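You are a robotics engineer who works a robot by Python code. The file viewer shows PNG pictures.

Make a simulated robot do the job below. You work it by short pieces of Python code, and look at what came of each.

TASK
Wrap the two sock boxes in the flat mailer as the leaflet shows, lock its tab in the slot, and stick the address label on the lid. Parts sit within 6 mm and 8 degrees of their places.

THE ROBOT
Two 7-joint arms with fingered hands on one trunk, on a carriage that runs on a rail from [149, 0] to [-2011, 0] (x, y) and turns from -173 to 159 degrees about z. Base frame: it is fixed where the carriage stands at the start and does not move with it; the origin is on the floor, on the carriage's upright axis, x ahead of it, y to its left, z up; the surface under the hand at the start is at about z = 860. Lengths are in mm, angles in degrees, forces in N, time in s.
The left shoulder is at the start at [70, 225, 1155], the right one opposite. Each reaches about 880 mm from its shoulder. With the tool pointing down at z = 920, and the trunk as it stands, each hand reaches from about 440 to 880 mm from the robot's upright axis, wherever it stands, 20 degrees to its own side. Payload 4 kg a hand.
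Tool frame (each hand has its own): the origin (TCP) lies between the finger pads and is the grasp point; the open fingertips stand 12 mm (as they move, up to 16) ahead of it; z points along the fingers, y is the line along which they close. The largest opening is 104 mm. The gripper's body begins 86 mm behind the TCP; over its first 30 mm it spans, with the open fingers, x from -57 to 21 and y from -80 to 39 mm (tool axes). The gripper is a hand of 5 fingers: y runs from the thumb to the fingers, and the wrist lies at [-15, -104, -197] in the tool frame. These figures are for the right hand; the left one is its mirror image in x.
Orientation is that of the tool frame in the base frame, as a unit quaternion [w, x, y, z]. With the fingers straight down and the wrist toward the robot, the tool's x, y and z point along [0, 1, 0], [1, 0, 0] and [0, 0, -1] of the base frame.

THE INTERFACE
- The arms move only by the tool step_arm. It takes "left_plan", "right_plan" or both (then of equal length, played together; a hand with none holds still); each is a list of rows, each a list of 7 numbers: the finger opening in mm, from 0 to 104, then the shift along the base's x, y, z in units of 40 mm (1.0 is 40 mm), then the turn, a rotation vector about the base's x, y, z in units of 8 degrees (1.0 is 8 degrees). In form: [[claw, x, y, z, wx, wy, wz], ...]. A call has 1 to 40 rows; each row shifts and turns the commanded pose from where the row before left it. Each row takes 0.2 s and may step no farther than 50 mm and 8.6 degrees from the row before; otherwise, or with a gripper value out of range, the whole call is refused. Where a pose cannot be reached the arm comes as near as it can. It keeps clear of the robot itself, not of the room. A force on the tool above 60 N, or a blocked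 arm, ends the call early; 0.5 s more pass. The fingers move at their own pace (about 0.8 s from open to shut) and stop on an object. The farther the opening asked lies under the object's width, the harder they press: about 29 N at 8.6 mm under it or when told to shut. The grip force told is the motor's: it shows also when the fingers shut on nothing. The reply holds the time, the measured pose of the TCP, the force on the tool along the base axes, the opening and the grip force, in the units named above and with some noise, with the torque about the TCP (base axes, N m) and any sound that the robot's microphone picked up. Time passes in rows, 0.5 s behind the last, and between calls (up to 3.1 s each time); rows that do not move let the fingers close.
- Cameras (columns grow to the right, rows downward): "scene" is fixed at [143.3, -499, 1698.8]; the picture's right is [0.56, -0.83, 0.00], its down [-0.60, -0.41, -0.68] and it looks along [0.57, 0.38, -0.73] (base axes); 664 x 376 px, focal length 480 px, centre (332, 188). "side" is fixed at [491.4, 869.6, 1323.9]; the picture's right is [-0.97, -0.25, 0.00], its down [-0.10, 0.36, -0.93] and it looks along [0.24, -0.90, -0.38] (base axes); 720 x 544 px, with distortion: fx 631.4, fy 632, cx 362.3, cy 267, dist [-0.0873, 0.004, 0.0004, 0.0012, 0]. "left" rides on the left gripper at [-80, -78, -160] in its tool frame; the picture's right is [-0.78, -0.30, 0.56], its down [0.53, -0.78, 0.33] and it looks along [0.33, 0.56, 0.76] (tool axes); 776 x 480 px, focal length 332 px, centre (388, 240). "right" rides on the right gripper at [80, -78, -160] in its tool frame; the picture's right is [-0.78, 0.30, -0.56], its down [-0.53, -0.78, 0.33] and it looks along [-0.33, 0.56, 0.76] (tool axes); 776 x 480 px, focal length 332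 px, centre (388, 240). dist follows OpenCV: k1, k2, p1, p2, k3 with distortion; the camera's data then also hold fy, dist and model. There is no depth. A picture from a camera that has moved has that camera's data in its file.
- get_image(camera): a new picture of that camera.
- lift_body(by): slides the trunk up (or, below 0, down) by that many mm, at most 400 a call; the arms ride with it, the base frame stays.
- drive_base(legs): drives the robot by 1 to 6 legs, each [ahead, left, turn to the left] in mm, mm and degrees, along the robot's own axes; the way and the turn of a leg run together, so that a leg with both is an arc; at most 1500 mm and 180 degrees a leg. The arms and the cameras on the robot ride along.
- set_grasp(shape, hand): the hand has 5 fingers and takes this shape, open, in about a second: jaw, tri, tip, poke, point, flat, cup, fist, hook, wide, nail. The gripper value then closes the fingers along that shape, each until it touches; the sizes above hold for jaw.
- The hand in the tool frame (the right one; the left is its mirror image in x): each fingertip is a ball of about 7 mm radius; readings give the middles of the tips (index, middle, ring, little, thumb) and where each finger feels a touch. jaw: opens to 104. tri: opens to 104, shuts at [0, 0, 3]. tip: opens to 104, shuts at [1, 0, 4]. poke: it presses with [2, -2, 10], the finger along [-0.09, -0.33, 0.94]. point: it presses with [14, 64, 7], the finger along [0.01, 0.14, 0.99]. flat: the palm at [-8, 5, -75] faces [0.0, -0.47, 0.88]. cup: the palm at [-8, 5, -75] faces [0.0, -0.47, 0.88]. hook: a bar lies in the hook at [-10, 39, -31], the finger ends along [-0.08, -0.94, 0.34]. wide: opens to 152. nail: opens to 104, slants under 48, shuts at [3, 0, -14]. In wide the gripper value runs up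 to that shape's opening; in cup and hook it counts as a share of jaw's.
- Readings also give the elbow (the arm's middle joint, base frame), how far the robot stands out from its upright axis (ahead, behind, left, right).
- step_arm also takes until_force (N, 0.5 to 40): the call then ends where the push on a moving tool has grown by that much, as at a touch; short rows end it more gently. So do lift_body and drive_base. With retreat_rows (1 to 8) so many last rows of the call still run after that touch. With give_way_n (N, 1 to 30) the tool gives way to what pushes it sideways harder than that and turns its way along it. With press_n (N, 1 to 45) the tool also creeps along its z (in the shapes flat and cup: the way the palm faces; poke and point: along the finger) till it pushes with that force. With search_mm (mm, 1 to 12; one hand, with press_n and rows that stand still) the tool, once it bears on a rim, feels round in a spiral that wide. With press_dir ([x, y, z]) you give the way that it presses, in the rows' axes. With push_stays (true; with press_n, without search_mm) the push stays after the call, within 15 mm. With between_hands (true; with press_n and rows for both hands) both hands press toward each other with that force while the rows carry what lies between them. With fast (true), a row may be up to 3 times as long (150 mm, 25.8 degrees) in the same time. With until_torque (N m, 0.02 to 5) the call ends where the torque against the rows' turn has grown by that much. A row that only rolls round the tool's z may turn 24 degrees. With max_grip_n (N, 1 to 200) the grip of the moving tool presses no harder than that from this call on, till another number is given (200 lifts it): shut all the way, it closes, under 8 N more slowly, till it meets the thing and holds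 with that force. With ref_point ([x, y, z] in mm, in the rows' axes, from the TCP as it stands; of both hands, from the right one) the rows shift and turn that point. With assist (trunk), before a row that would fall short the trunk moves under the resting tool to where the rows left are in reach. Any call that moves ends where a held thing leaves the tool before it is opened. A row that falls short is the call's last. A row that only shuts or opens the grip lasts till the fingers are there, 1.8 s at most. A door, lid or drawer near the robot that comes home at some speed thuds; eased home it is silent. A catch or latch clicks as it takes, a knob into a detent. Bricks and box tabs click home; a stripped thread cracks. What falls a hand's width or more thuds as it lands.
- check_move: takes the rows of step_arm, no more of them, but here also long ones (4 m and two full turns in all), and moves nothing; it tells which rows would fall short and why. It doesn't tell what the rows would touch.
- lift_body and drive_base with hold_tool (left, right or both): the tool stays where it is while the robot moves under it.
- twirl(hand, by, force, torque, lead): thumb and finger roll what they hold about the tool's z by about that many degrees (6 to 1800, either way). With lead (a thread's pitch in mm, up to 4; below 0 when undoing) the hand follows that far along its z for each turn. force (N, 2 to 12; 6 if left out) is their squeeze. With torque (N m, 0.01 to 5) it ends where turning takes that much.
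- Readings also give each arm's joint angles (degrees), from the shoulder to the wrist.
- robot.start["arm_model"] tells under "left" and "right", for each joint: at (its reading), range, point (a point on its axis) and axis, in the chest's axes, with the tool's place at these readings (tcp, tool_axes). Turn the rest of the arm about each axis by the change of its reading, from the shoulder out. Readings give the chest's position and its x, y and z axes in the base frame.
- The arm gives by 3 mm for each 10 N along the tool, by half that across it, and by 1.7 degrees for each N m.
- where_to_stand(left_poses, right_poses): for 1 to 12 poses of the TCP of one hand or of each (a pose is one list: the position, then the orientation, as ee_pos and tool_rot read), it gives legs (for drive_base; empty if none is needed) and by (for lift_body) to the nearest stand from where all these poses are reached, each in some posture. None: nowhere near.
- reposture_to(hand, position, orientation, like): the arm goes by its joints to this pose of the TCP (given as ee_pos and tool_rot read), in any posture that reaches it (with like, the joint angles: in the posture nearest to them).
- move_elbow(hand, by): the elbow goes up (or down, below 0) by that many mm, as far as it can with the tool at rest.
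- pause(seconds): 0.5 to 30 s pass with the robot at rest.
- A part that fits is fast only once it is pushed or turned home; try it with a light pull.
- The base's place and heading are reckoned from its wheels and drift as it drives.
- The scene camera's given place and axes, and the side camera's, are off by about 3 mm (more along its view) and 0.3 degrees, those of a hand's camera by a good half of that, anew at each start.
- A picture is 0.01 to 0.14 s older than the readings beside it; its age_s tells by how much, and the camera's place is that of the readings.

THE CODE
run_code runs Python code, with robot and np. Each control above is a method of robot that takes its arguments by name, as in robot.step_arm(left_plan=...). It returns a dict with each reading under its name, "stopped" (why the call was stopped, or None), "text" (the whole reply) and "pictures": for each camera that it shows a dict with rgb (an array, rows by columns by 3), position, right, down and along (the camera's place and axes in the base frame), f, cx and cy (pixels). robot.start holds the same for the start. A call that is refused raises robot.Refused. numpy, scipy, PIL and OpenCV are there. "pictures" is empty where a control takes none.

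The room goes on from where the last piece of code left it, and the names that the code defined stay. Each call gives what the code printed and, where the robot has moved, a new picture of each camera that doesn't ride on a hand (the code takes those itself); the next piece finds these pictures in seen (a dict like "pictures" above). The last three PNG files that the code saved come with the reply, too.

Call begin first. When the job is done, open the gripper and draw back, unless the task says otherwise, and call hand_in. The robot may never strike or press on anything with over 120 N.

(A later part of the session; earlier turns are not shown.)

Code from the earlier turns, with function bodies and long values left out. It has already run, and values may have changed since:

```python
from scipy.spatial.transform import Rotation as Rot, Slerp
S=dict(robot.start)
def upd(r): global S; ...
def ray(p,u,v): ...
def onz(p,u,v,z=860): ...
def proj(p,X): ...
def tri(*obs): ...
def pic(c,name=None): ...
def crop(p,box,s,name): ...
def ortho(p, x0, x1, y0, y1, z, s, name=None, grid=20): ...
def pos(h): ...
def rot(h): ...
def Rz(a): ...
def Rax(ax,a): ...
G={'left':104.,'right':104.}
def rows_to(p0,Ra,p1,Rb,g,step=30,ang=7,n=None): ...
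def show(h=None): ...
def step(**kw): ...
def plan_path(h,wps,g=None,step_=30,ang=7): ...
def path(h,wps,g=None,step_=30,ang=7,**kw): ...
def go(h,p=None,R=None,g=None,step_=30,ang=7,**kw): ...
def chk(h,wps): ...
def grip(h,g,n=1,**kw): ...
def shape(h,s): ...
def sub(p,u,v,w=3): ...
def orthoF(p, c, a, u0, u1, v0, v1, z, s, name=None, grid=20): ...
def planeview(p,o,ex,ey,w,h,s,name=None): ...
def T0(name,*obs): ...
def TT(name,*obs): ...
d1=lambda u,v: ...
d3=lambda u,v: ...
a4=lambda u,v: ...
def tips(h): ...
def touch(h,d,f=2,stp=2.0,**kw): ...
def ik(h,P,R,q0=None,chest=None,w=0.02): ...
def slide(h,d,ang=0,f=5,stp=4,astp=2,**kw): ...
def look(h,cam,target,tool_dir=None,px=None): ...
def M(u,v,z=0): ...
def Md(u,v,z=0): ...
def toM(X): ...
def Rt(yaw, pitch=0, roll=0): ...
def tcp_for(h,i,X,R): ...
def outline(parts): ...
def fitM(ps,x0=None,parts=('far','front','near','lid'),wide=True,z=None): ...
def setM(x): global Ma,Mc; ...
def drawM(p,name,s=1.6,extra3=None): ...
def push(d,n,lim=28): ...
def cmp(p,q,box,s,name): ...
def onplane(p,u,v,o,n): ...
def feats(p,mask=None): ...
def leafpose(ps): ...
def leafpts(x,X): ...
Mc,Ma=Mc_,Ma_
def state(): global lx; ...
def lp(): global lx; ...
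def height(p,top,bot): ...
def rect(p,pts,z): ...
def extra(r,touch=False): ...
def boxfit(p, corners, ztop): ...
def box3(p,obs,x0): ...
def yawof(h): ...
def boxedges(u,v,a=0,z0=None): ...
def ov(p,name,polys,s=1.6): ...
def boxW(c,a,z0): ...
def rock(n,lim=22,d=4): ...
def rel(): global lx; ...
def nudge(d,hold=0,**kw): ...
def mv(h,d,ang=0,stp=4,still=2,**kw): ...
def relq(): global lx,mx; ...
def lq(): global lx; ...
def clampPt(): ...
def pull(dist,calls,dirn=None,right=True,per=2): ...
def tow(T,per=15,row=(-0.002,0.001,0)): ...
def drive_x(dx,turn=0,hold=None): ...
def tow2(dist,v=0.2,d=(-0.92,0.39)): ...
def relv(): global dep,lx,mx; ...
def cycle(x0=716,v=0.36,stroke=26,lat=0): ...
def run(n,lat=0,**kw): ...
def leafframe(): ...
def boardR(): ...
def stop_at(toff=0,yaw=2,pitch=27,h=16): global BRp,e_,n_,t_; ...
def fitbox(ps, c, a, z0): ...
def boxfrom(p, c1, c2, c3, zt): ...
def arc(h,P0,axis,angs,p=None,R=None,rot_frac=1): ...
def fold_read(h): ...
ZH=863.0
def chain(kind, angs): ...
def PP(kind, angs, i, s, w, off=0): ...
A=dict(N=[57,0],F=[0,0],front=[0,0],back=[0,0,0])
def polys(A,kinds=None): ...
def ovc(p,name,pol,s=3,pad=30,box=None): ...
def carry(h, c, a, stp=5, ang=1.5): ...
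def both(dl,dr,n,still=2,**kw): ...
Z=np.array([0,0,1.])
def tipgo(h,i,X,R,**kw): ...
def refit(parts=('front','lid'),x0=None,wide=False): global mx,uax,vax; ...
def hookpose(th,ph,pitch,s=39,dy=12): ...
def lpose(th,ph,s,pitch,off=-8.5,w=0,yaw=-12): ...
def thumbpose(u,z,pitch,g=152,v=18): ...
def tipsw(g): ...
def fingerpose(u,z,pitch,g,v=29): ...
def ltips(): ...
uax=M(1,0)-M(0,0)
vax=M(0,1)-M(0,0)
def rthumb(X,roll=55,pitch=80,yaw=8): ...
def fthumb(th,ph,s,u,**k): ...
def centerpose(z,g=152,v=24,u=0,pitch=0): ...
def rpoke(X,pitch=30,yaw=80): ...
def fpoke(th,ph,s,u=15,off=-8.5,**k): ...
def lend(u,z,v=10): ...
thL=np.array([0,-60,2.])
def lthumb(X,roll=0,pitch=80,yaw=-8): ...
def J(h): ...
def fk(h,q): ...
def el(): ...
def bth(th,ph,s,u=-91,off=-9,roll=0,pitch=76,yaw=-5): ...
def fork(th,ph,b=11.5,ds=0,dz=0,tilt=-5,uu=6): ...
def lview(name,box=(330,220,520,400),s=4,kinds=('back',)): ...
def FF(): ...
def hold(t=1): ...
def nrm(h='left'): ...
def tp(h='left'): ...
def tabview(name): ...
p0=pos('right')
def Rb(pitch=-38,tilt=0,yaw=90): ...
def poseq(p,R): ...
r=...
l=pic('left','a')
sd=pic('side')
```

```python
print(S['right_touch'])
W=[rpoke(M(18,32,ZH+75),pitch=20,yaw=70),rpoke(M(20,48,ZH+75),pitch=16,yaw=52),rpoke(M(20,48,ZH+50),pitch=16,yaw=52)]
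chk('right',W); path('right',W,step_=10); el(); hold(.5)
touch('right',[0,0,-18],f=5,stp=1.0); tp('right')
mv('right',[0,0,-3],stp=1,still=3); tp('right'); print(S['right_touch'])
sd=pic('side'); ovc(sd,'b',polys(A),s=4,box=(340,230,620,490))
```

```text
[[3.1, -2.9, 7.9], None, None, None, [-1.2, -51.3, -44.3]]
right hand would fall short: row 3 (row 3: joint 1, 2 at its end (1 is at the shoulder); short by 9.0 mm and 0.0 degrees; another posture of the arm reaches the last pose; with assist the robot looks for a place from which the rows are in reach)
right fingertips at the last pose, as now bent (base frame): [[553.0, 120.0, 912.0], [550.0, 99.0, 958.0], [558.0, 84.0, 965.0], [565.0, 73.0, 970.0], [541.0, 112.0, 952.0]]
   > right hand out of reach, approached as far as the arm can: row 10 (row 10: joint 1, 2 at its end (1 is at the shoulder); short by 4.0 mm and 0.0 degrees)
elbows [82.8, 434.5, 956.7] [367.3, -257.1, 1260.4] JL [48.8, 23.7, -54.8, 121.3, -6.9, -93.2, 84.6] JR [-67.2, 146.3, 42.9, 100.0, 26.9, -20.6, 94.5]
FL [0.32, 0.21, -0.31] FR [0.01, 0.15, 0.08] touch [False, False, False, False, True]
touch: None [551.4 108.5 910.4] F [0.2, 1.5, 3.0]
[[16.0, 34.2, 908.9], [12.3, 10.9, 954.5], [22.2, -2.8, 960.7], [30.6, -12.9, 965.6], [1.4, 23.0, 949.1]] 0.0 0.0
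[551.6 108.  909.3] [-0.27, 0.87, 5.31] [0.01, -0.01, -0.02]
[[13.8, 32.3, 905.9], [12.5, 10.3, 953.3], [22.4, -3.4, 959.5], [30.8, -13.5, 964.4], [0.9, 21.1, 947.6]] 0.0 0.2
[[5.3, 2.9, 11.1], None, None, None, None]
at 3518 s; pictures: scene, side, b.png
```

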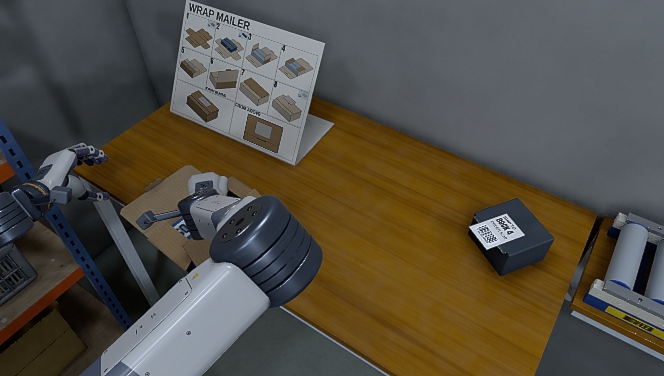

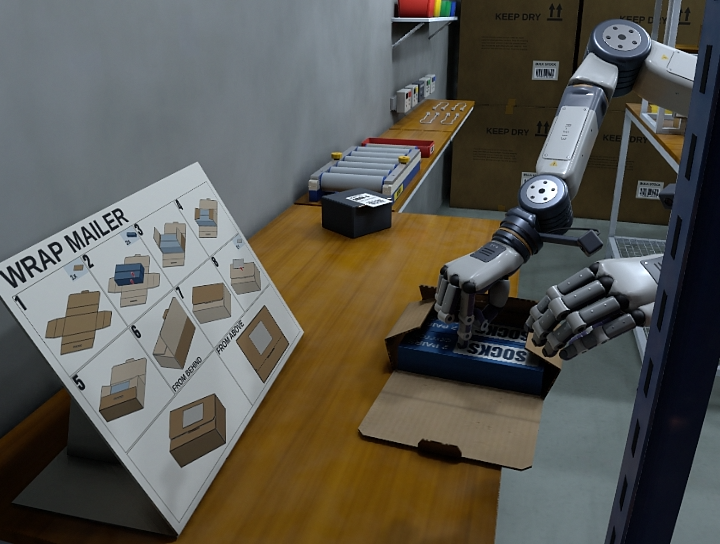

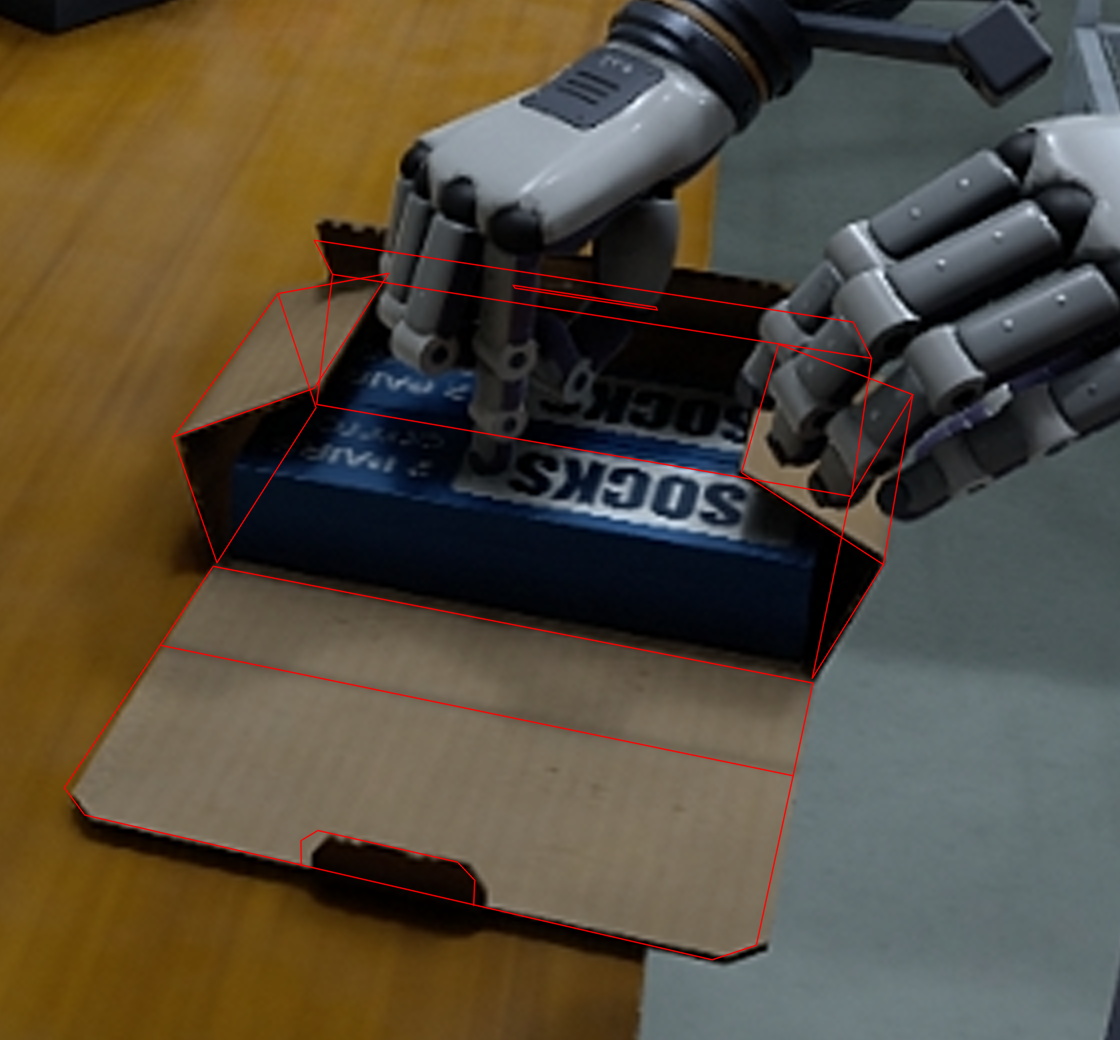

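```python
r=upd(robot.lift_body(by=-45,hold_tool='both')); extra(r); el(); hold(.5)
for i in range(5):
    mv('right',[0,0,-2],stp=1,still=3)
    if S['right_mean force'][2]>16: break
tp('right'); el()
T=np.array(S['left_fingertips']); print(T)
def nfork(th,rel,gap,sf=46,sw=42,v=10,dz=0,du=0):
    F_=PP('N',[th,rel],1,sf,v,off=8.25); T_=PP('N',[th,rel],0,sw,v,off=-8.25); d=F_-T_; pt=np.degrees(np.arctan2(d[2],d@uax))
    R=Rt(Ma,pt); return ((F_+T_)/2-R@np.array([0,0,3.5])+dz*Z+du*uax,R),np.linalg.norm(d)-14,pt
for a in [(70,90),(75,80),(80,70),(85,62)]: print(a,nfork(*a,0)[1:])
W=[(M(-130,80,1010),Rt(Ma+10,20)),nfork(70,90,0,dz=50)[0],nfork(70,90,0)[0],nfork(85,62,0)[0]]; chk('left',W)
```

```text
elbows [107.2, 432.9, 933.2] [355.0, -266.4, 1246.4] JL [53.8, 21.8, -51.7, 121.9, -2.4, -97.8, 81.3] JR [-60.0, 146.6, 39.2, 102.2, 31.3, -18.2, 94.4]
FL [0.08, -0.33, 0.16] FR [-0.73, -1.36, 7.06] touch [False, False, False, False, True]
[551.1 109.3 910.7] [-0.59, -1.41, 8.73] [0.04, -0.02, 0.0]
[551.2 109.8 910.7] [-0.44, -2.16, 13.12] [0.1, 0.02, 0.03]
[553.3 109.3 909.4] [0.23, -0.04, 15.58] [0.13, 0.01, 0.01]
[553.1 110.6 908. ] [1.86, 0.73, 17.0] [0.14, -0.01, -0.02]
[[12.5, 33.7, 905.9], [13.3, 12.8, 951.9], [23.2, -1.0, 958.1], [31.6, -11.1, 963.0], [1.8, 23.6, 946.2]] 0.0 0.0
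elbows [106.3, 432.8, 932.9] [355.3, -267.7, 1238.2] JL [53.8, 21.8, -51.8, 121.9, -2.5, -97.8, 81.3] JR [-61.1, 146.0, 40.3, 101.9, 30.1, -18.7, 94.5]
[[ -6.4  37.5   4. ]
 [ 10.6  37.8   3.8]
 [ 28.   37.7   0.2]
 [ 43.7  41.1 -13. ]
 [ -0.4 -39.2   3.6]]
(70, 90) (np.float64(40.2643990107695), np.float64(18.680054306078706))
(75, 80) (np.float64(41.41043289549155), np.float64(22.11494365762896))
(80, 70) (np.float64(42.32615436711147), np.float64(25.423960113550052))
(85, 62) (np.float64(42.88188005791529), np.float64(27.003310172192595))
every row is in reach
left fingertips at the last pose, as now bent (base frame): [[482.0, 88.0, 933.0], [483.0, 105.0, 933.0], [483.0, 122.0, 936.0], [482.0, 138.0, 949.0], [414.0, 102.0, 899.0]]
at 3526 s; pictures: scene, side
```

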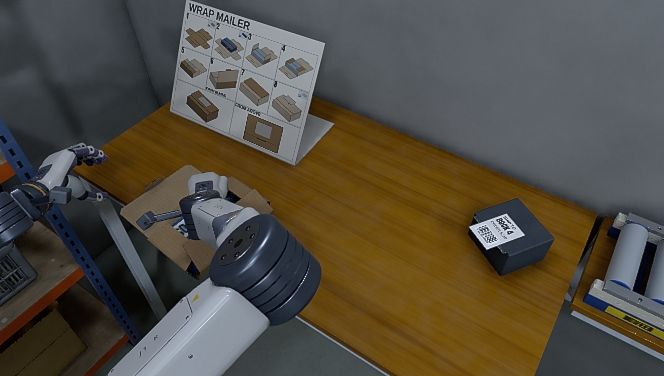

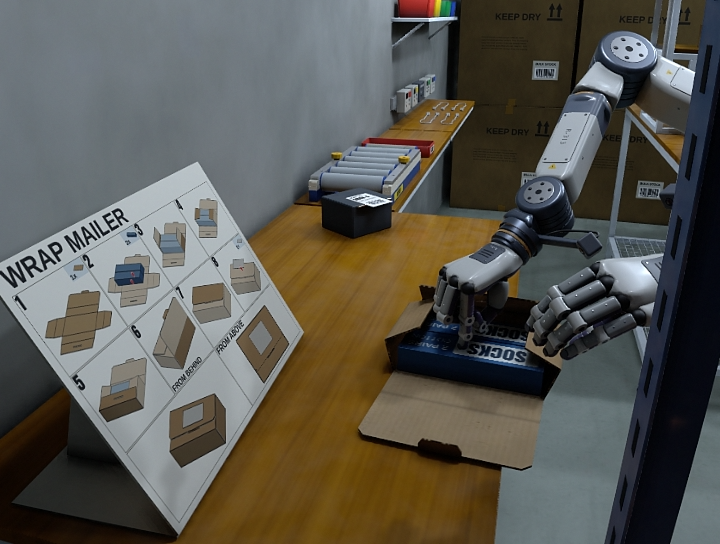

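```python
def nfork(th,rel,sf=46,sw=42,v=30,dz=0,du=0,tilt=-10):
    F_=PP('N',[th,rel],1,sf,v,off=8.25); T_=PP('N',[th,rel],0,sw,v,off=-8.25); d=F_-T_; pt=np.degrees(np.arctan2(d[2],d@uax))
    R=Rax(d/np.linalg.norm(d),tilt)@Rt(Ma,pt); return ((F_+T_)/2-R@np.array([0,0,3.5])+dz*Z+du*uax,R)
p,R=nfork(70,90); print(R[:,2]@vax, np.round([np.r_[toM(p+R@t)[:2],(p+R@t)[2]-ZH] for t in T],1).tolist())
W=[nfork(70,90,v=150,dz=50),nfork(70,90,v=85,dz=4)]
chk('left',W+[nfork(70,90),nfork(85,62)])
for w in W: go('left',*w,step_=20); el()
l=pic('left'); ov(l,'a',polys(A,['N']),s=1.5)
```

```text
-0.17364817766692972 [[-62.1, 23.6, 57.9], [-60.9, 40.4, 55.4], [-61.2, 58.1, 55.9], [-61.3, 75.9, 66.7], [-134.5, 29.6, 32.8]]
every row is in reach
left fingertips at the last pose, as now bent (base frame): [[483.0, 108.0, 933.0], [486.0, 125.0, 931.0], [488.0, 142.0, 931.0], [488.0, 159.0, 942.0], [416.0, 122.0, 898.0]]
elbows [75.5, 485.1, 967.7] [353.0, -264.8, 1239.3] JL [58.1, 33.4, -50.6, 109.8, 45.7, -64.9, 37.6] JR [-61.0, 146.0, 40.2, 102.1, 30.2, -18.6, 94.5]
elbows [89.0, 458.3, 938.9] [354.4, -266.3, 1238.8] JL [54.6, 27.4, -56.4, 112.3, 33.9, -66.3, 45.3] JR [-60.6, 146.1, 39.9, 102.1, 30.5, -18.4, 94.5]
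at 3530 s; pictures: scene, side, a.png
```

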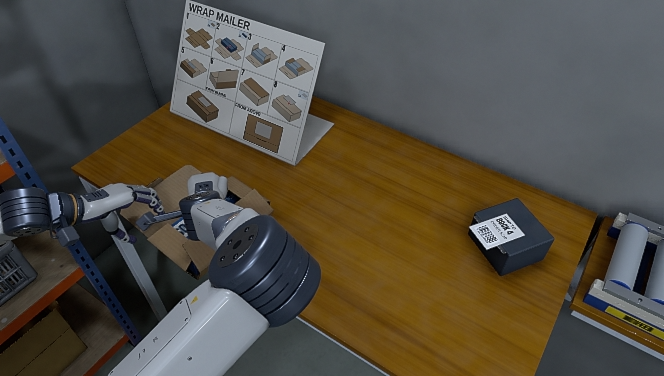

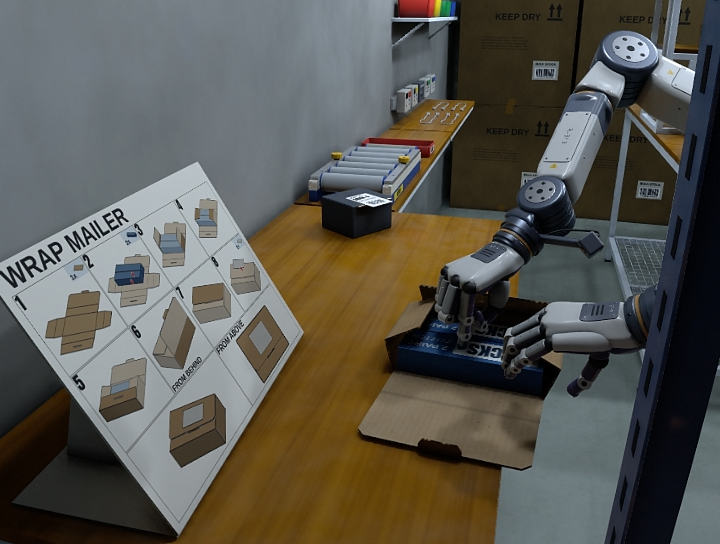

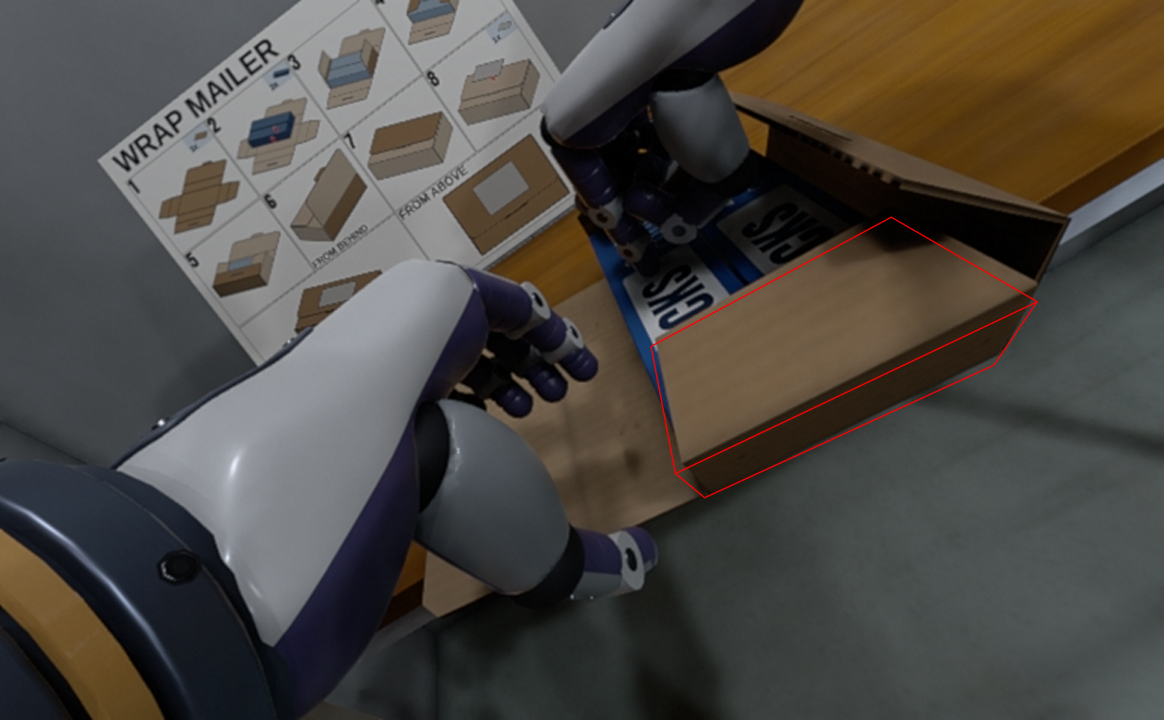

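```python
r=go('left',*nfork(70,90,du=1),step_=8,until_force=4); hold(.5); el()
l=pic('left'); ov(l,'a',polys(A,['N']),s=1.3)
grip('left',54,2); grip('left',48,2); grip('left',44,3); FF(); tp()
l=pic('left'); ov(l,'b',polys(A,['N']),s=1.3)
sd=pic('side'); ovc(sd,'c',polys(A,['N']),s=5,box=(450,270,640,430))
```

```text
FL [-0.02, -0.22, -0.14] FR [0.57, 0.6, 18.18] touch [False, False, False, False, True]
elbows [116.3, 422.7, 928.2] [352.3, -264.8, 1239.9] JL [54.3, 19.7, -59.3, 112.3, 27.5, -71.3, 50.0] JR [-60.6, 146.2, 40.0, 102.0, 30.5, -18.4, 94.5]
FL [-0.32, -0.11, -0.01] FR [2.63, 3.49, 17.74] touch [True, False, False, False, True]
[[-67.6, 22.5, 919.5], [-68.0, 39.2, 916.3], [-74.1, 56.7, 915.2], [-74.9, 72.8, 926.2], [-123.5, 28.2, 901.0]] 41.7 0.9
at 3538 s; pictures: scene, side, a.png, b.png, c.png
```

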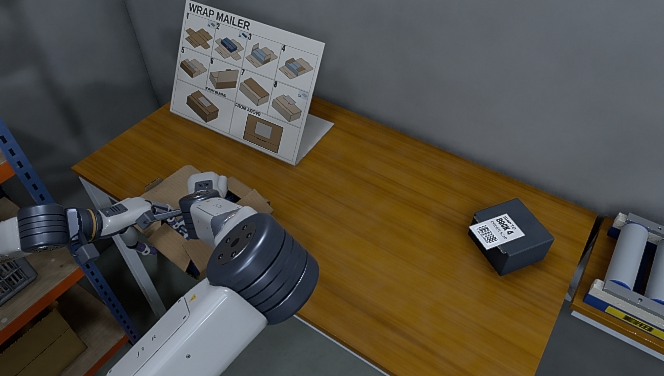

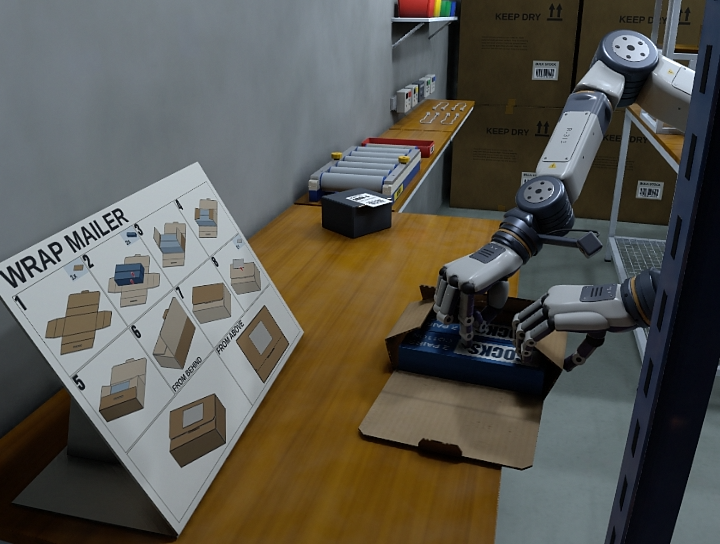

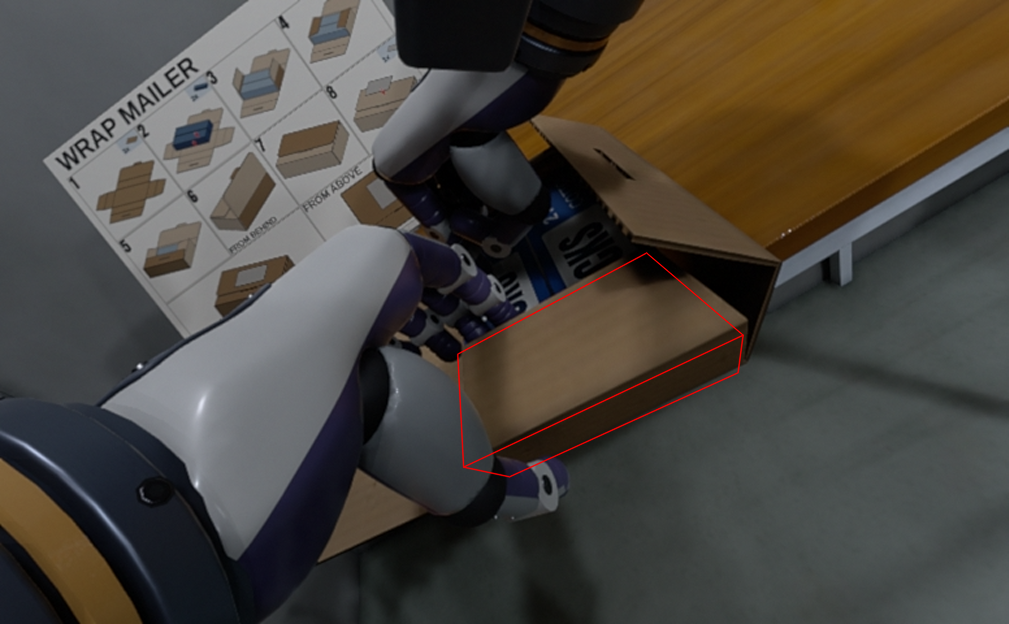

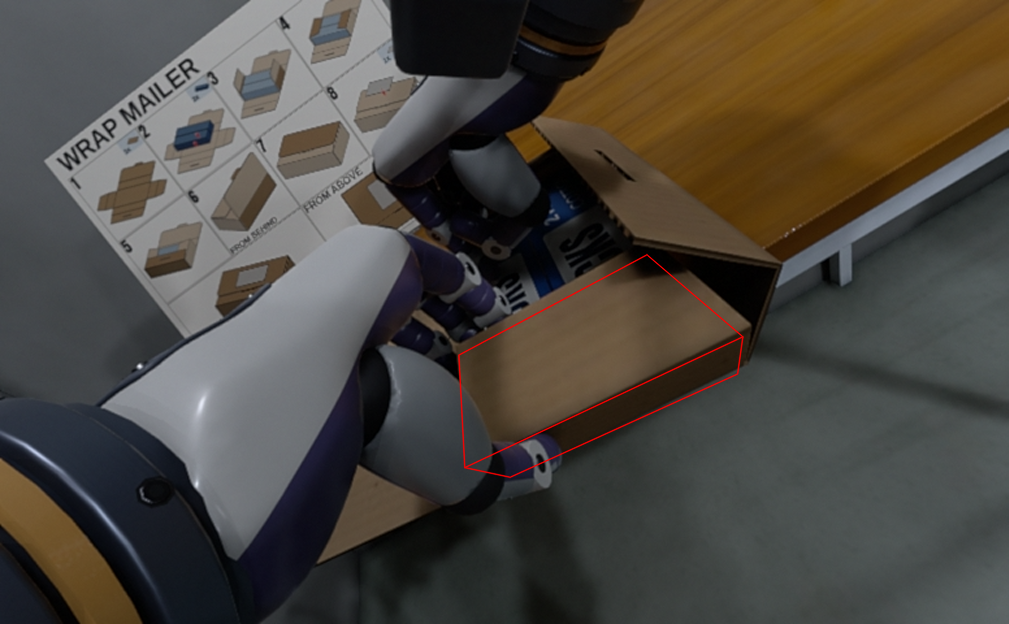

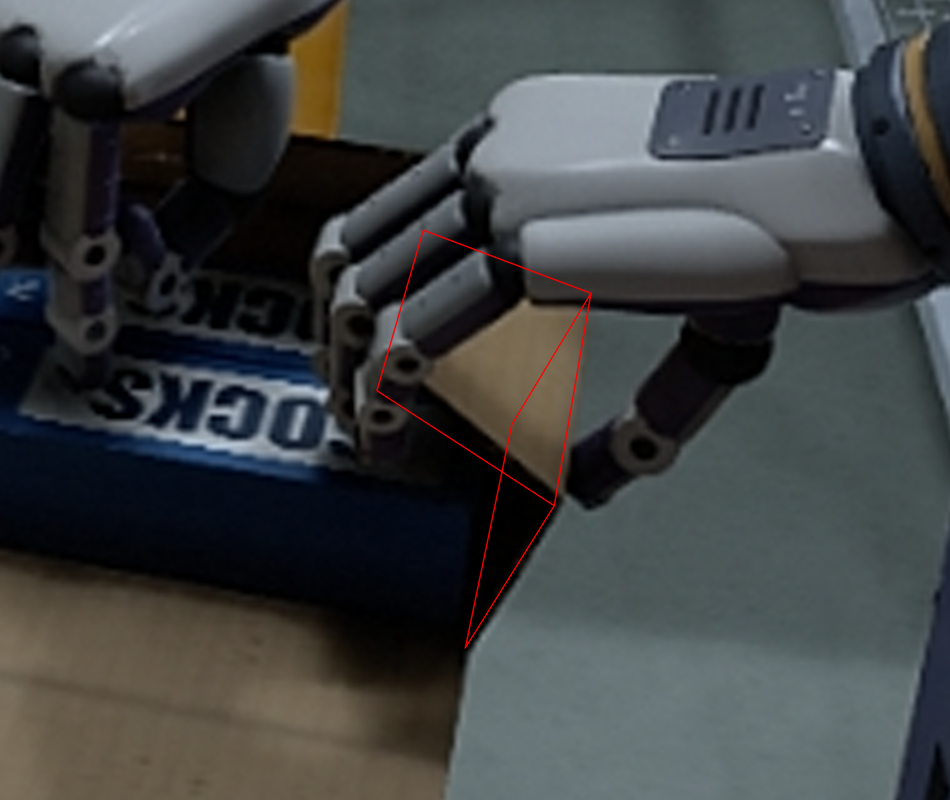

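```python
grip('left',40,3); FF(); tp()
for a in [(75,80),(80,70),(83,62)]:
    go('left',*nfork(*a,du=1),step_=2,ang=2); hold(.5); tp()
A['N']=[83,62]
l=pic('left'); ov(l,'b',polys(A,['N']),s=1.3)
sd=pic('side'); ovc(sd,'c',polys(A,['N']),s=5,box=(450,270,640,430))
```

```text
FL [-0.31, 0.67, -0.04] FR [-2.45, -1.91, 17.94] touch [True, False, False, False, True]
[[-70.8, 22.7, 919.5], [-70.2, 39.6, 916.0], [-74.9, 56.2, 916.3], [-76.2, 74.3, 925.5], [-124.0, 28.8, 901.5]] 40.0 0.3
FL [-2.39, -0.57, 1.04] FR [-3.91, -3.02, 15.96] touch [True, False, False, False, True]
[[-66.0, 25.9, 922.0], [-67.2, 42.5, 918.2], [-71.1, 58.4, 918.3], [-73.1, 76.5, 927.4], [-118.1, 30.1, 900.7]] 38.8 2.2
FL [-1.15, 0.08, -1.05] FR [1.6, 2.4, 16.54] touch [True, False, False, False, True]
[[-65.1, 25.5, 926.3], [-65.0, 42.0, 922.8], [-69.0, 58.0, 922.5], [-71.5, 76.1, 931.4], [-115.2, 31.1, 901.1]] 40.5 4.1
FL [-1.53, -0.02, -1.64] FR [4.07, 3.63, 16.22] touch [True, False, False, False, True]
[[-64.8, 24.4, 930.3], [-64.6, 41.0, 926.9], [-68.6, 56.9, 926.4], [-71.7, 75.0, 935.3], [-115.2, 30.1, 902.7]] 40.8 2.8
at 3545 s; pictures: scene, side, b.png, c.png
```

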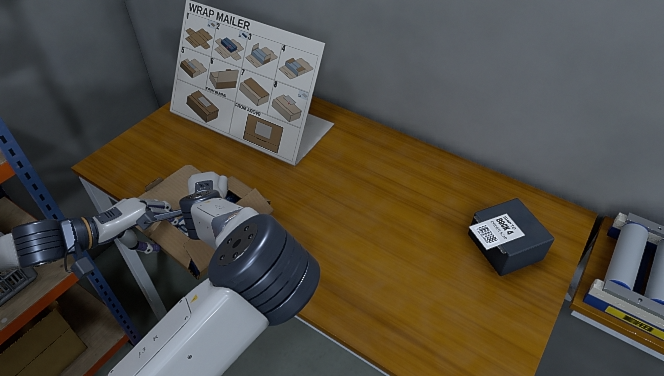

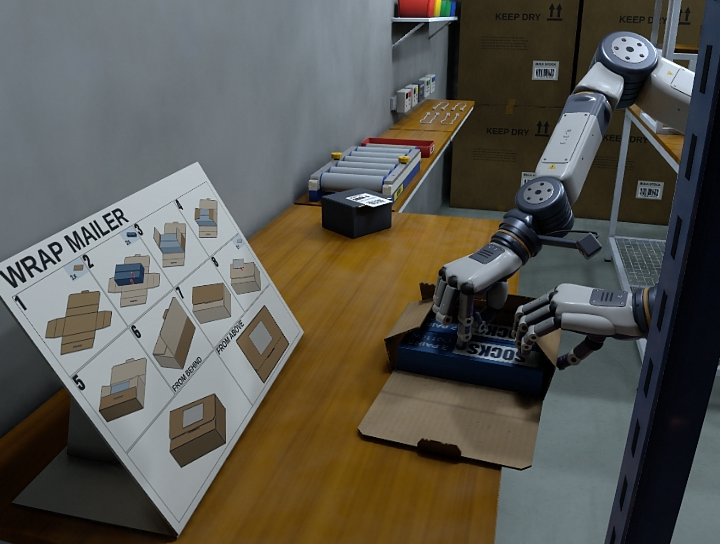

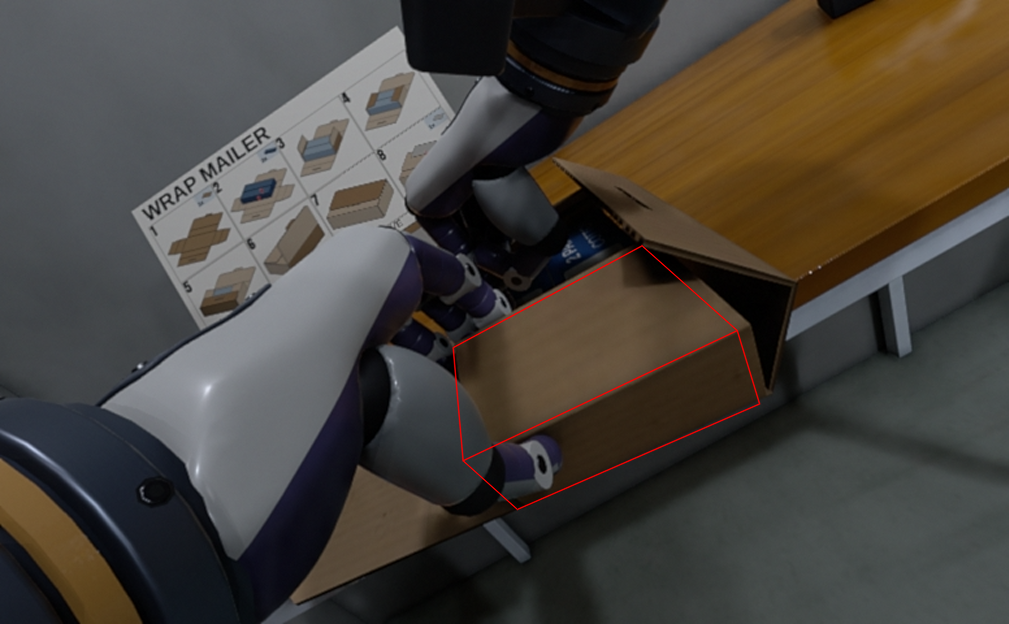

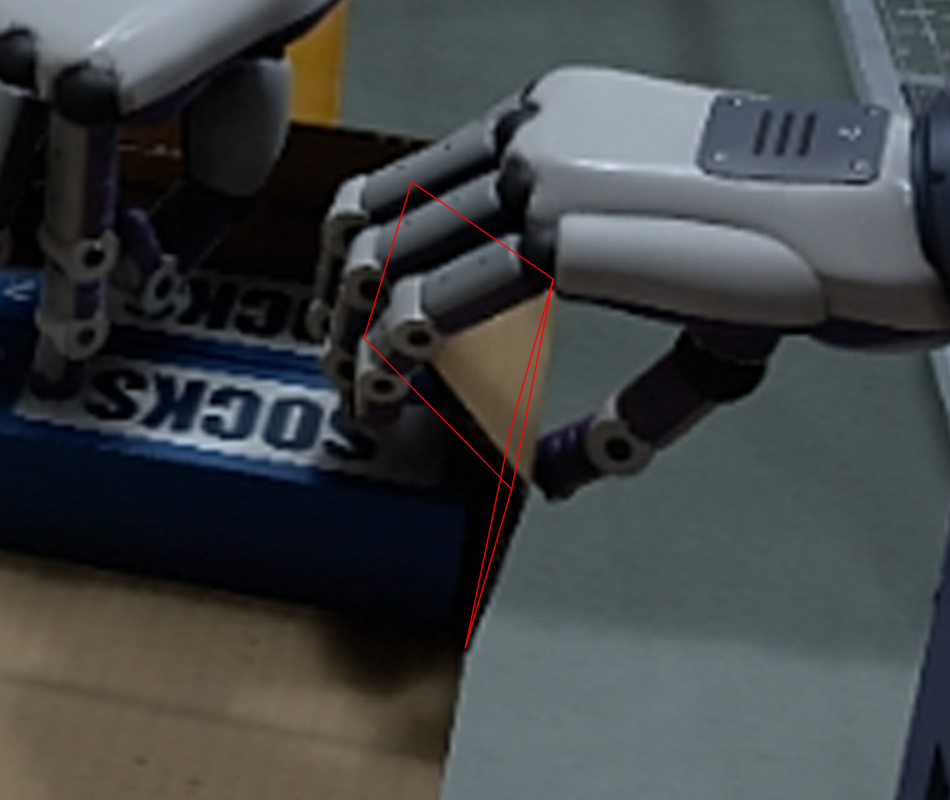

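```python
hold(25)
go('left',*nfork(76,68,du=0),step_=3,ang=2)
grip('left',66,2)
go('left',*nfork(72,75,v=100,dz=6,du=-1),step_=12); hold(1)
go('left',*nfork(72,75,v=130,dz=70,du=-40),step_=20); el()
A['N']=[70,72]
l=pic('left'); ov(l,'b',polys(A,['N','front']),s=1.3)
sd=pic('side'); ovc(sd,'c',polys(A,['N','F']),s=5,box=(370,270,600,430))
```

```text
FL [-0.63, 0.63, -0.39] FR [-1.92, -2.45, 16.54] touch [True, False, False, False, True]
FL [0.05, 0.15, -0.08] FR [-2.56, -2.44, 16.55] touch [True, False, False, False, True]
   > the left forearm leant on something, up to 12 N
elbows [37.3, 509.9, 968.6] [353.3, -264.6, 1238.4] JL [55.6, 40.6, -51.6, 124.5, 36.1, -60.4, 48.0] JR [-60.6, 146.1, 40.0, 102.2, 30.5, -18.4, 94.5]
at 3578 s; pictures: scene, side, b.png, c.png
```

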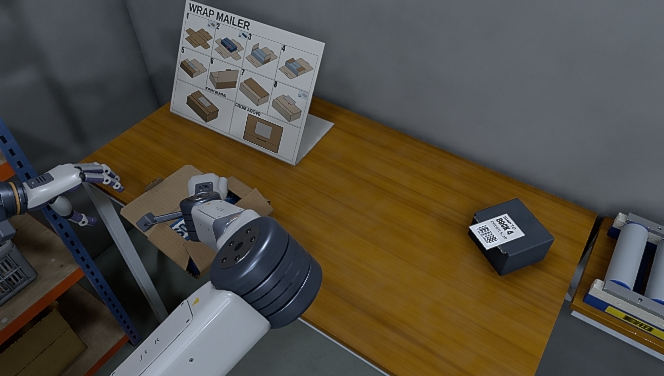

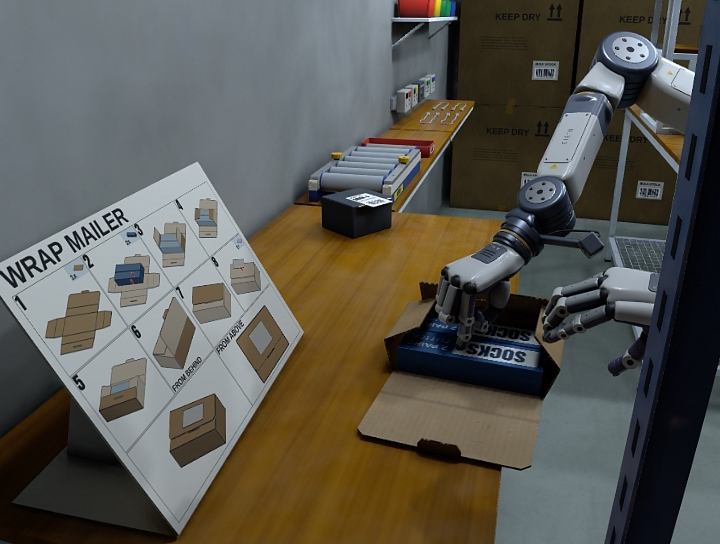

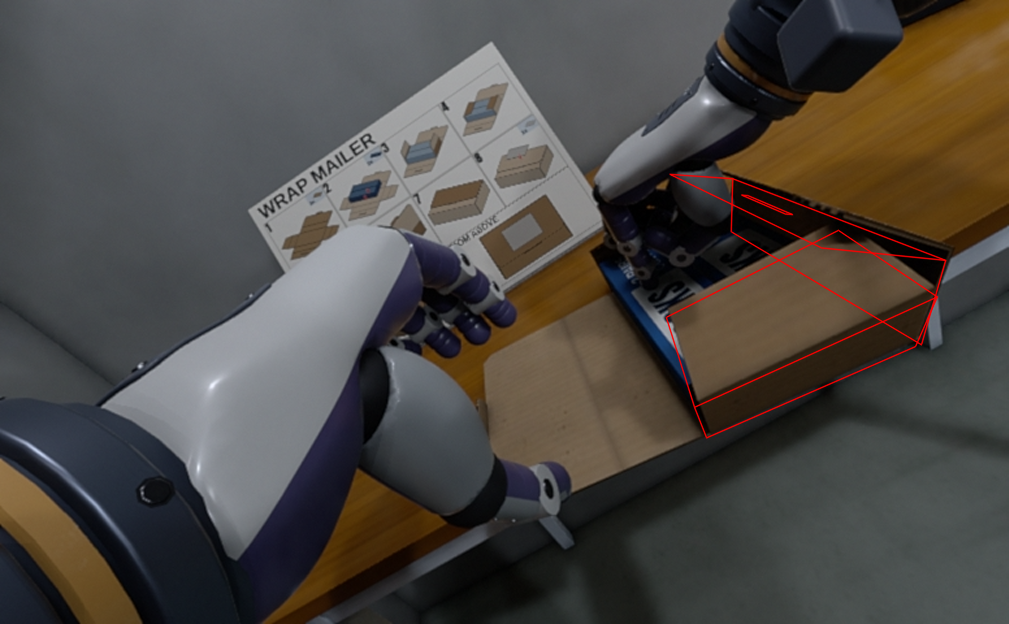

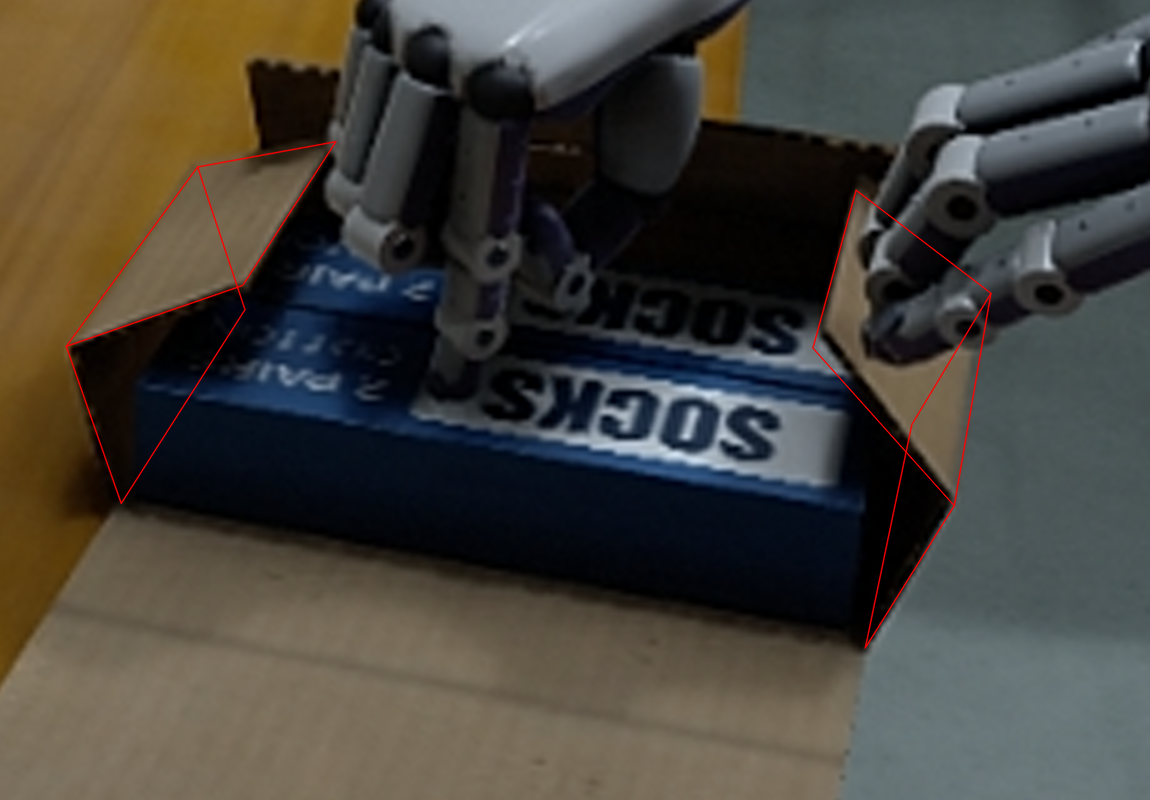

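```python
r=upd(robot.move_elbow(hand='left',by=-130)); extra(r); el()
def lgo(p,R=None,step_=20,ang=6,ymax=455,chunk=3,**kw):
    # left-hand move in short chunks, dropping the elbow whenever it drifts toward the rack
    W=p if isinstance(p,list) and isinstance(p[0],tuple) else [(p,R)]
    rows=plan_path('left',W,None,step_,ang); G['left']=rows[-1][0]
    for i in range(0,len(rows),chunk):
        r=step(left_plan=rows[i:i+chunk],**kw)
        if r['stopped']: print('STOPPED',r['stopped']); break
        if S['left_elbow'][1]>ymax:
            y0=S['left_elbow'][1]; extra(upd(robot.move_elbow(hand='left',by=-50))); print('  elbow',y0,'->',S['left_elbow'])
            if S['left_elbow'][1]>480: print('ELBOW too far out'); break
    el(); return r
def thpose(X,roll=45,slope=18,yaw=-90):
    # open left thumb pointing along -v, sloping down; roll moves the fingers toward +u
    R=Rt(Ma+yaw,90-slope); R=Rax(R[:,2],-roll)@R; return (np.array(X)-R@thL,R)
X=PP('F',[70,87],1,36,50,off=10.5); print(np.r_[toM(X)[:2],X[2]-ZH])
for ro,yw in [(45,-90),(60,-80),(45,-70),(30,-60)]:
    p,R=thpose(X,roll=ro,yaw=yw); f=lambda t:np.round(np.r_[toM(p+R@np.array(t))[:2],(p+R@np.array(t))[2]-ZH])
    print(ro,yw,'idx',f([-6,59,3]),'lit',f([43,57,-19]),'wrist',f([15,-104,-197]),'cam',f([-80,-78,-160]))
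    print(robot.where_to_stand(left_poses=[poseq(p,R)])['text'])
```

```text
> left hand out of reach, approached as far as the arm can: row 1
   > the left forearm leant on something, up to 26 N
   > stopped (left hand): the arm was blocked (forearm on something outside); the commanded pose is now the measured one
elbows [35.0, 509.0, 966.0] [355.4, -265.6, 1238.4] JL [55.3, 40.3, -50.8, 124.4, 36.4, -60.8, 47.3] JR [-60.7, 145.8, 40.3, 102.4, 30.2, -18.6, 94.4]
[80.5 50.  50.4]
45 -90 idx [160.  22. 134.] lit [194.  54. 107.] wrist [ 60. 252.  72.] cam [ 11. 191. 142.]
legs: [[228.8, -84.1, 0.0]]
by: 0.0
60 -80 idx [183.  47. 112.] lit [199.  85.  77.] wrist [ 16. 242.  79.] cam [  2. 174. 158.]
legs: [[185.6, -68.3, 0.0]]
by: 0.0
45 -70 idx [165.  51. 134.] lit [186.  92. 107.] wrist [ -8. 233.  72.] cam [-33. 158. 142.]
legs: [[169.1, -62.3, 0.0]]
by: 0.0
30 -60 idx [144.  48. 151.] lit [166.  94. 133.] wrist [-29. 222.  69.] cam [-61. 138. 124.]
legs: [[144.9, -53.4, 0.0]]
by: 0.0
at 3578 s; pictures: scene, side
```

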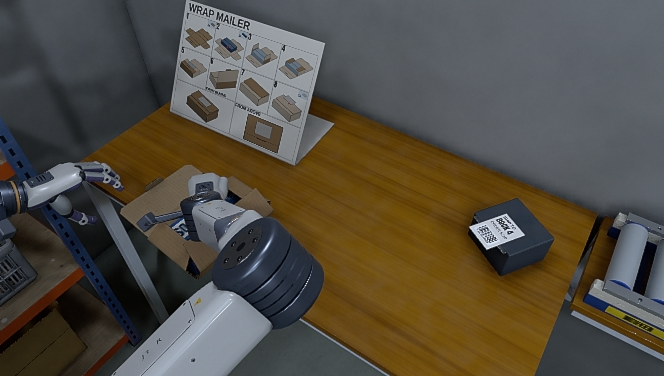

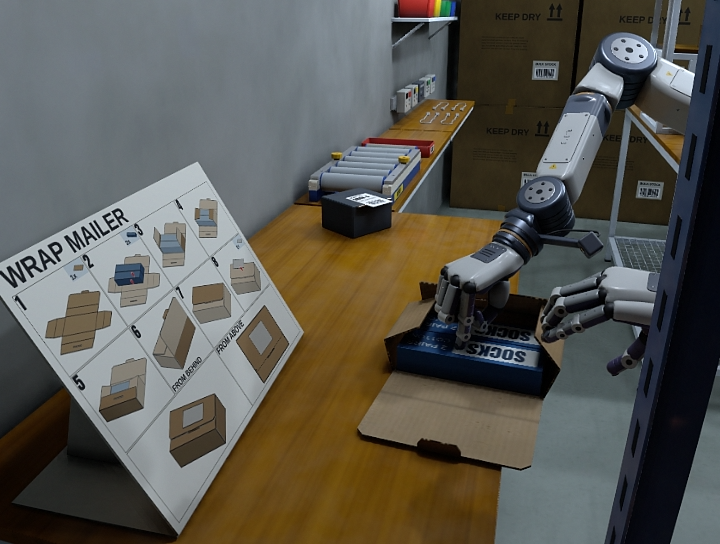

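```python
for i in range(4):
    r=mv('left',np.array([12,-7,2.]),stp=6,still=0); el()
    if r['stopped']: break
tp()
```

```text
> the left forearm leant on something, up to 14 N
[420.3 218.5 988.7] [0.05, 0.15, -0.08] [0.01, -0.03, 0.02]
elbows [51.9, 503.4, 966.9] [355.4, -265.6, 1238.4] JL [56.4, 37.9, -51.4, 122.5, 35.9, -61.5, 47.1] JR [-60.6, 145.8, 40.2, 102.3, 30.3, -18.6, 94.4]
[432.4 211.7 990.6] [0.05, 0.15, -0.08] [0.02, 0.03, -0.01]
elbows [61.9, 498.7, 965.6] [355.4, -265.6, 1238.4] JL [57.4, 35.6, -52.0, 120.3, 35.4, -61.8, 46.7] JR [-60.6, 145.8, 40.2, 102.4, 30.3, -18.6, 94.4]
[444.3 204.2 993.3] [0.05, 0.15, -0.08] [-0.01, 0.04, 0.01]
elbows [73.4, 486.7, 966.9] [355.4, -265.6, 1238.4] JL [58.5, 33.3, -52.5, 117.9, 34.9, -62.1, 46.4] JR [-60.6, 145.8, 40.2, 102.4, 30.3, -18.6, 94.4]
[456.9 197.7 994.6] [0.05, 0.15, -0.08] [-0.02, -0.01, -0.02]
elbows [87.9, 478.3, 967.4] [355.4, -265.6, 1238.4] JL [59.4, 31.1, -53.1, 115.6, 34.5, -62.1, 46.1] JR [-60.6, 145.8, 40.2, 102.4, 30.3, -18.6, 94.4]
[[-52.4, 102.3, 1012.3], [-51.1, 119.9, 1008.6], [-50.4, 135.9, 1010.5], [-53.8, 152.8, 1018.2], [-122.5, 109.1, 972.7]] 65.1 0.1
at 3583 s; pictures: scene, side
```

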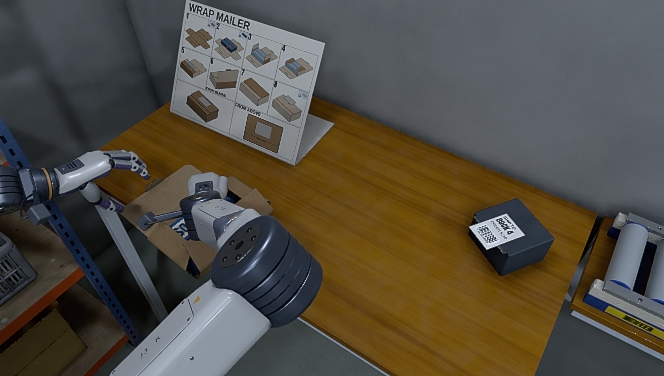

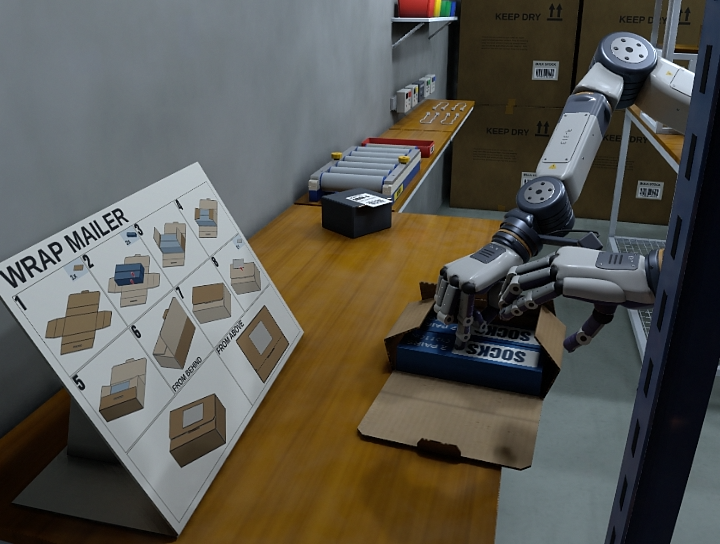

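```python
extra(upd(robot.move_elbow(hand='left',by=-40))); el()
extra(upd(robot.move_elbow(hand='left',by=-50))); el()
def ffork(th,rel,sf=46,sw=40,v=28,dz=0,du=0,tilt=0,yaw=0):
    T_=PP('F',[th,rel],1,sf,v,off=8.25); F_=PP('F',[th,rel],0,sw,v,off=-8.25); d=F_-T_; pt=np.degrees(np.arctan2(d[2],d@uax))
    R=Rax(d/np.linalg.norm(d),tilt)@Rt(Ma+yaw,pt); return ((F_+T_)/2-R@np.array([0,0,3.5])+dz*Z+du*uax,R)
for tl,yw,v in [(0,0,28),(15,0,28),(15,15,25),(25,10,30),(20,25,20)]:
    print(tl,yw); chk('right',[(pos('right')+[0,0,90],None),ffork(70,87,dz=70,tilt=tl,yaw=yw,v=v),ffork(70,87,tilt=tl,yaw=yw,v=v),ffork(81,60,tilt=tl,yaw=yw,v=v)])
```

```text
elbows [87.6, 451.3, 935.9] [354.1, -268.0, 1238.2] JL [53.1, 26.3, -45.0, 115.6, 33.2, -66.3, 38.9] JR [-60.7, 145.8, 40.3, 102.3, 30.2, -18.6, 94.4]
elbows [99.5, 391.7, 879.8] [354.5, -266.3, 1239.5] JL [43.4, 14.7, -31.2, 115.6, 29.0, -74.4, 24.7] JR [-60.6, 145.8, 40.3, 102.3, 30.2, -18.6, 94.4]
0 0
right hand would fall short: row 3, 4, 5, 6, 7 (row 3: joint 1, 2 at its end (1 is at the shoulder); short by 6.0 mm and 5.0 degrees; no clear posture reaches the last pose from here; it does with the tool turned by [8.0, -11.0, -6.0] degrees about the base axes; with assist the robot looks for a place from which the rows are in reach)
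right fingertips at the last pose, as now bent (base frame): [[631.0, 99.0, 913.0], [653.0, 86.0, 959.0], [654.0, 70.0, 967.0], [654.0, 57.0, 973.0], [652.0, 101.0, 954.0]]
15 0
right hand would fall short: row 4, 5, 6, 7 (row 4: joint 1, 2 at its end (1 is at the shoulder); short by 15.0 mm and 12.0 degrees; another posture of the arm reaches the last pose; with assist the robot looks for a place from which the rows are in reach)
right fingertips at the last pose, as now bent (base frame): [[631.0, 99.0, 914.0], [649.0, 74.0, 956.0], [647.0, 56.0, 960.0], [645.0, 42.0, 964.0], [651.0, 90.0, 954.0]]
15 15
right hand would fall short: row 3, 4, 5, 6 (row 3: joint 1, 2 at its end (1 is at the shoulder); short by 6.0 mm and 3.0 degrees; another posture of the arm reaches the last pose; with assist the robot looks for a place from which the rows are in reach)
right fingertips at the last pose, as now bent (base frame): [[630.0, 97.0, 914.0], [652.0, 77.0, 957.0], [654.0, 59.0, 962.0], [656.0, 45.0, 965.0], [650.0, 92.0, 955.0]]
25 10
right hand would fall short: row 5, 6, 7 (row 5: joint 1, 2 at its end (1 is at the shoulder); short by 23.0 mm and 17.0 degrees; another posture of the arm reaches the last pose; with assist the robot looks for a place from which the rows are in reach)
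right fingertips at the last pose, as now bent (base frame): [[632.0, 102.0, 914.0], [649.0, 72.0, 954.0], [648.0, 54.0, 956.0], [647.0, 39.0, 957.0], [649.0, 88.0, 954.0]]
20 25
right hand would fall short: row 4, 5, 6 (row 4: joint 1, 2 at its end (1 is at the shoulder); short by 26.0 mm and 15.0 degrees; another posture of the arm reaches the last pose; with assist the robot looks for a place from which the rows are in reach)
right fingertips at the last pose, as now bent (base frame): [[630.0, 92.0, 914.0], [652.0, 72.0, 957.0], [655.0, 54.0, 961.0], [659.0, 41.0, 964.0], [647.0, 87.0, 956.0]]
at 3585 s; pictures: scene, side
```

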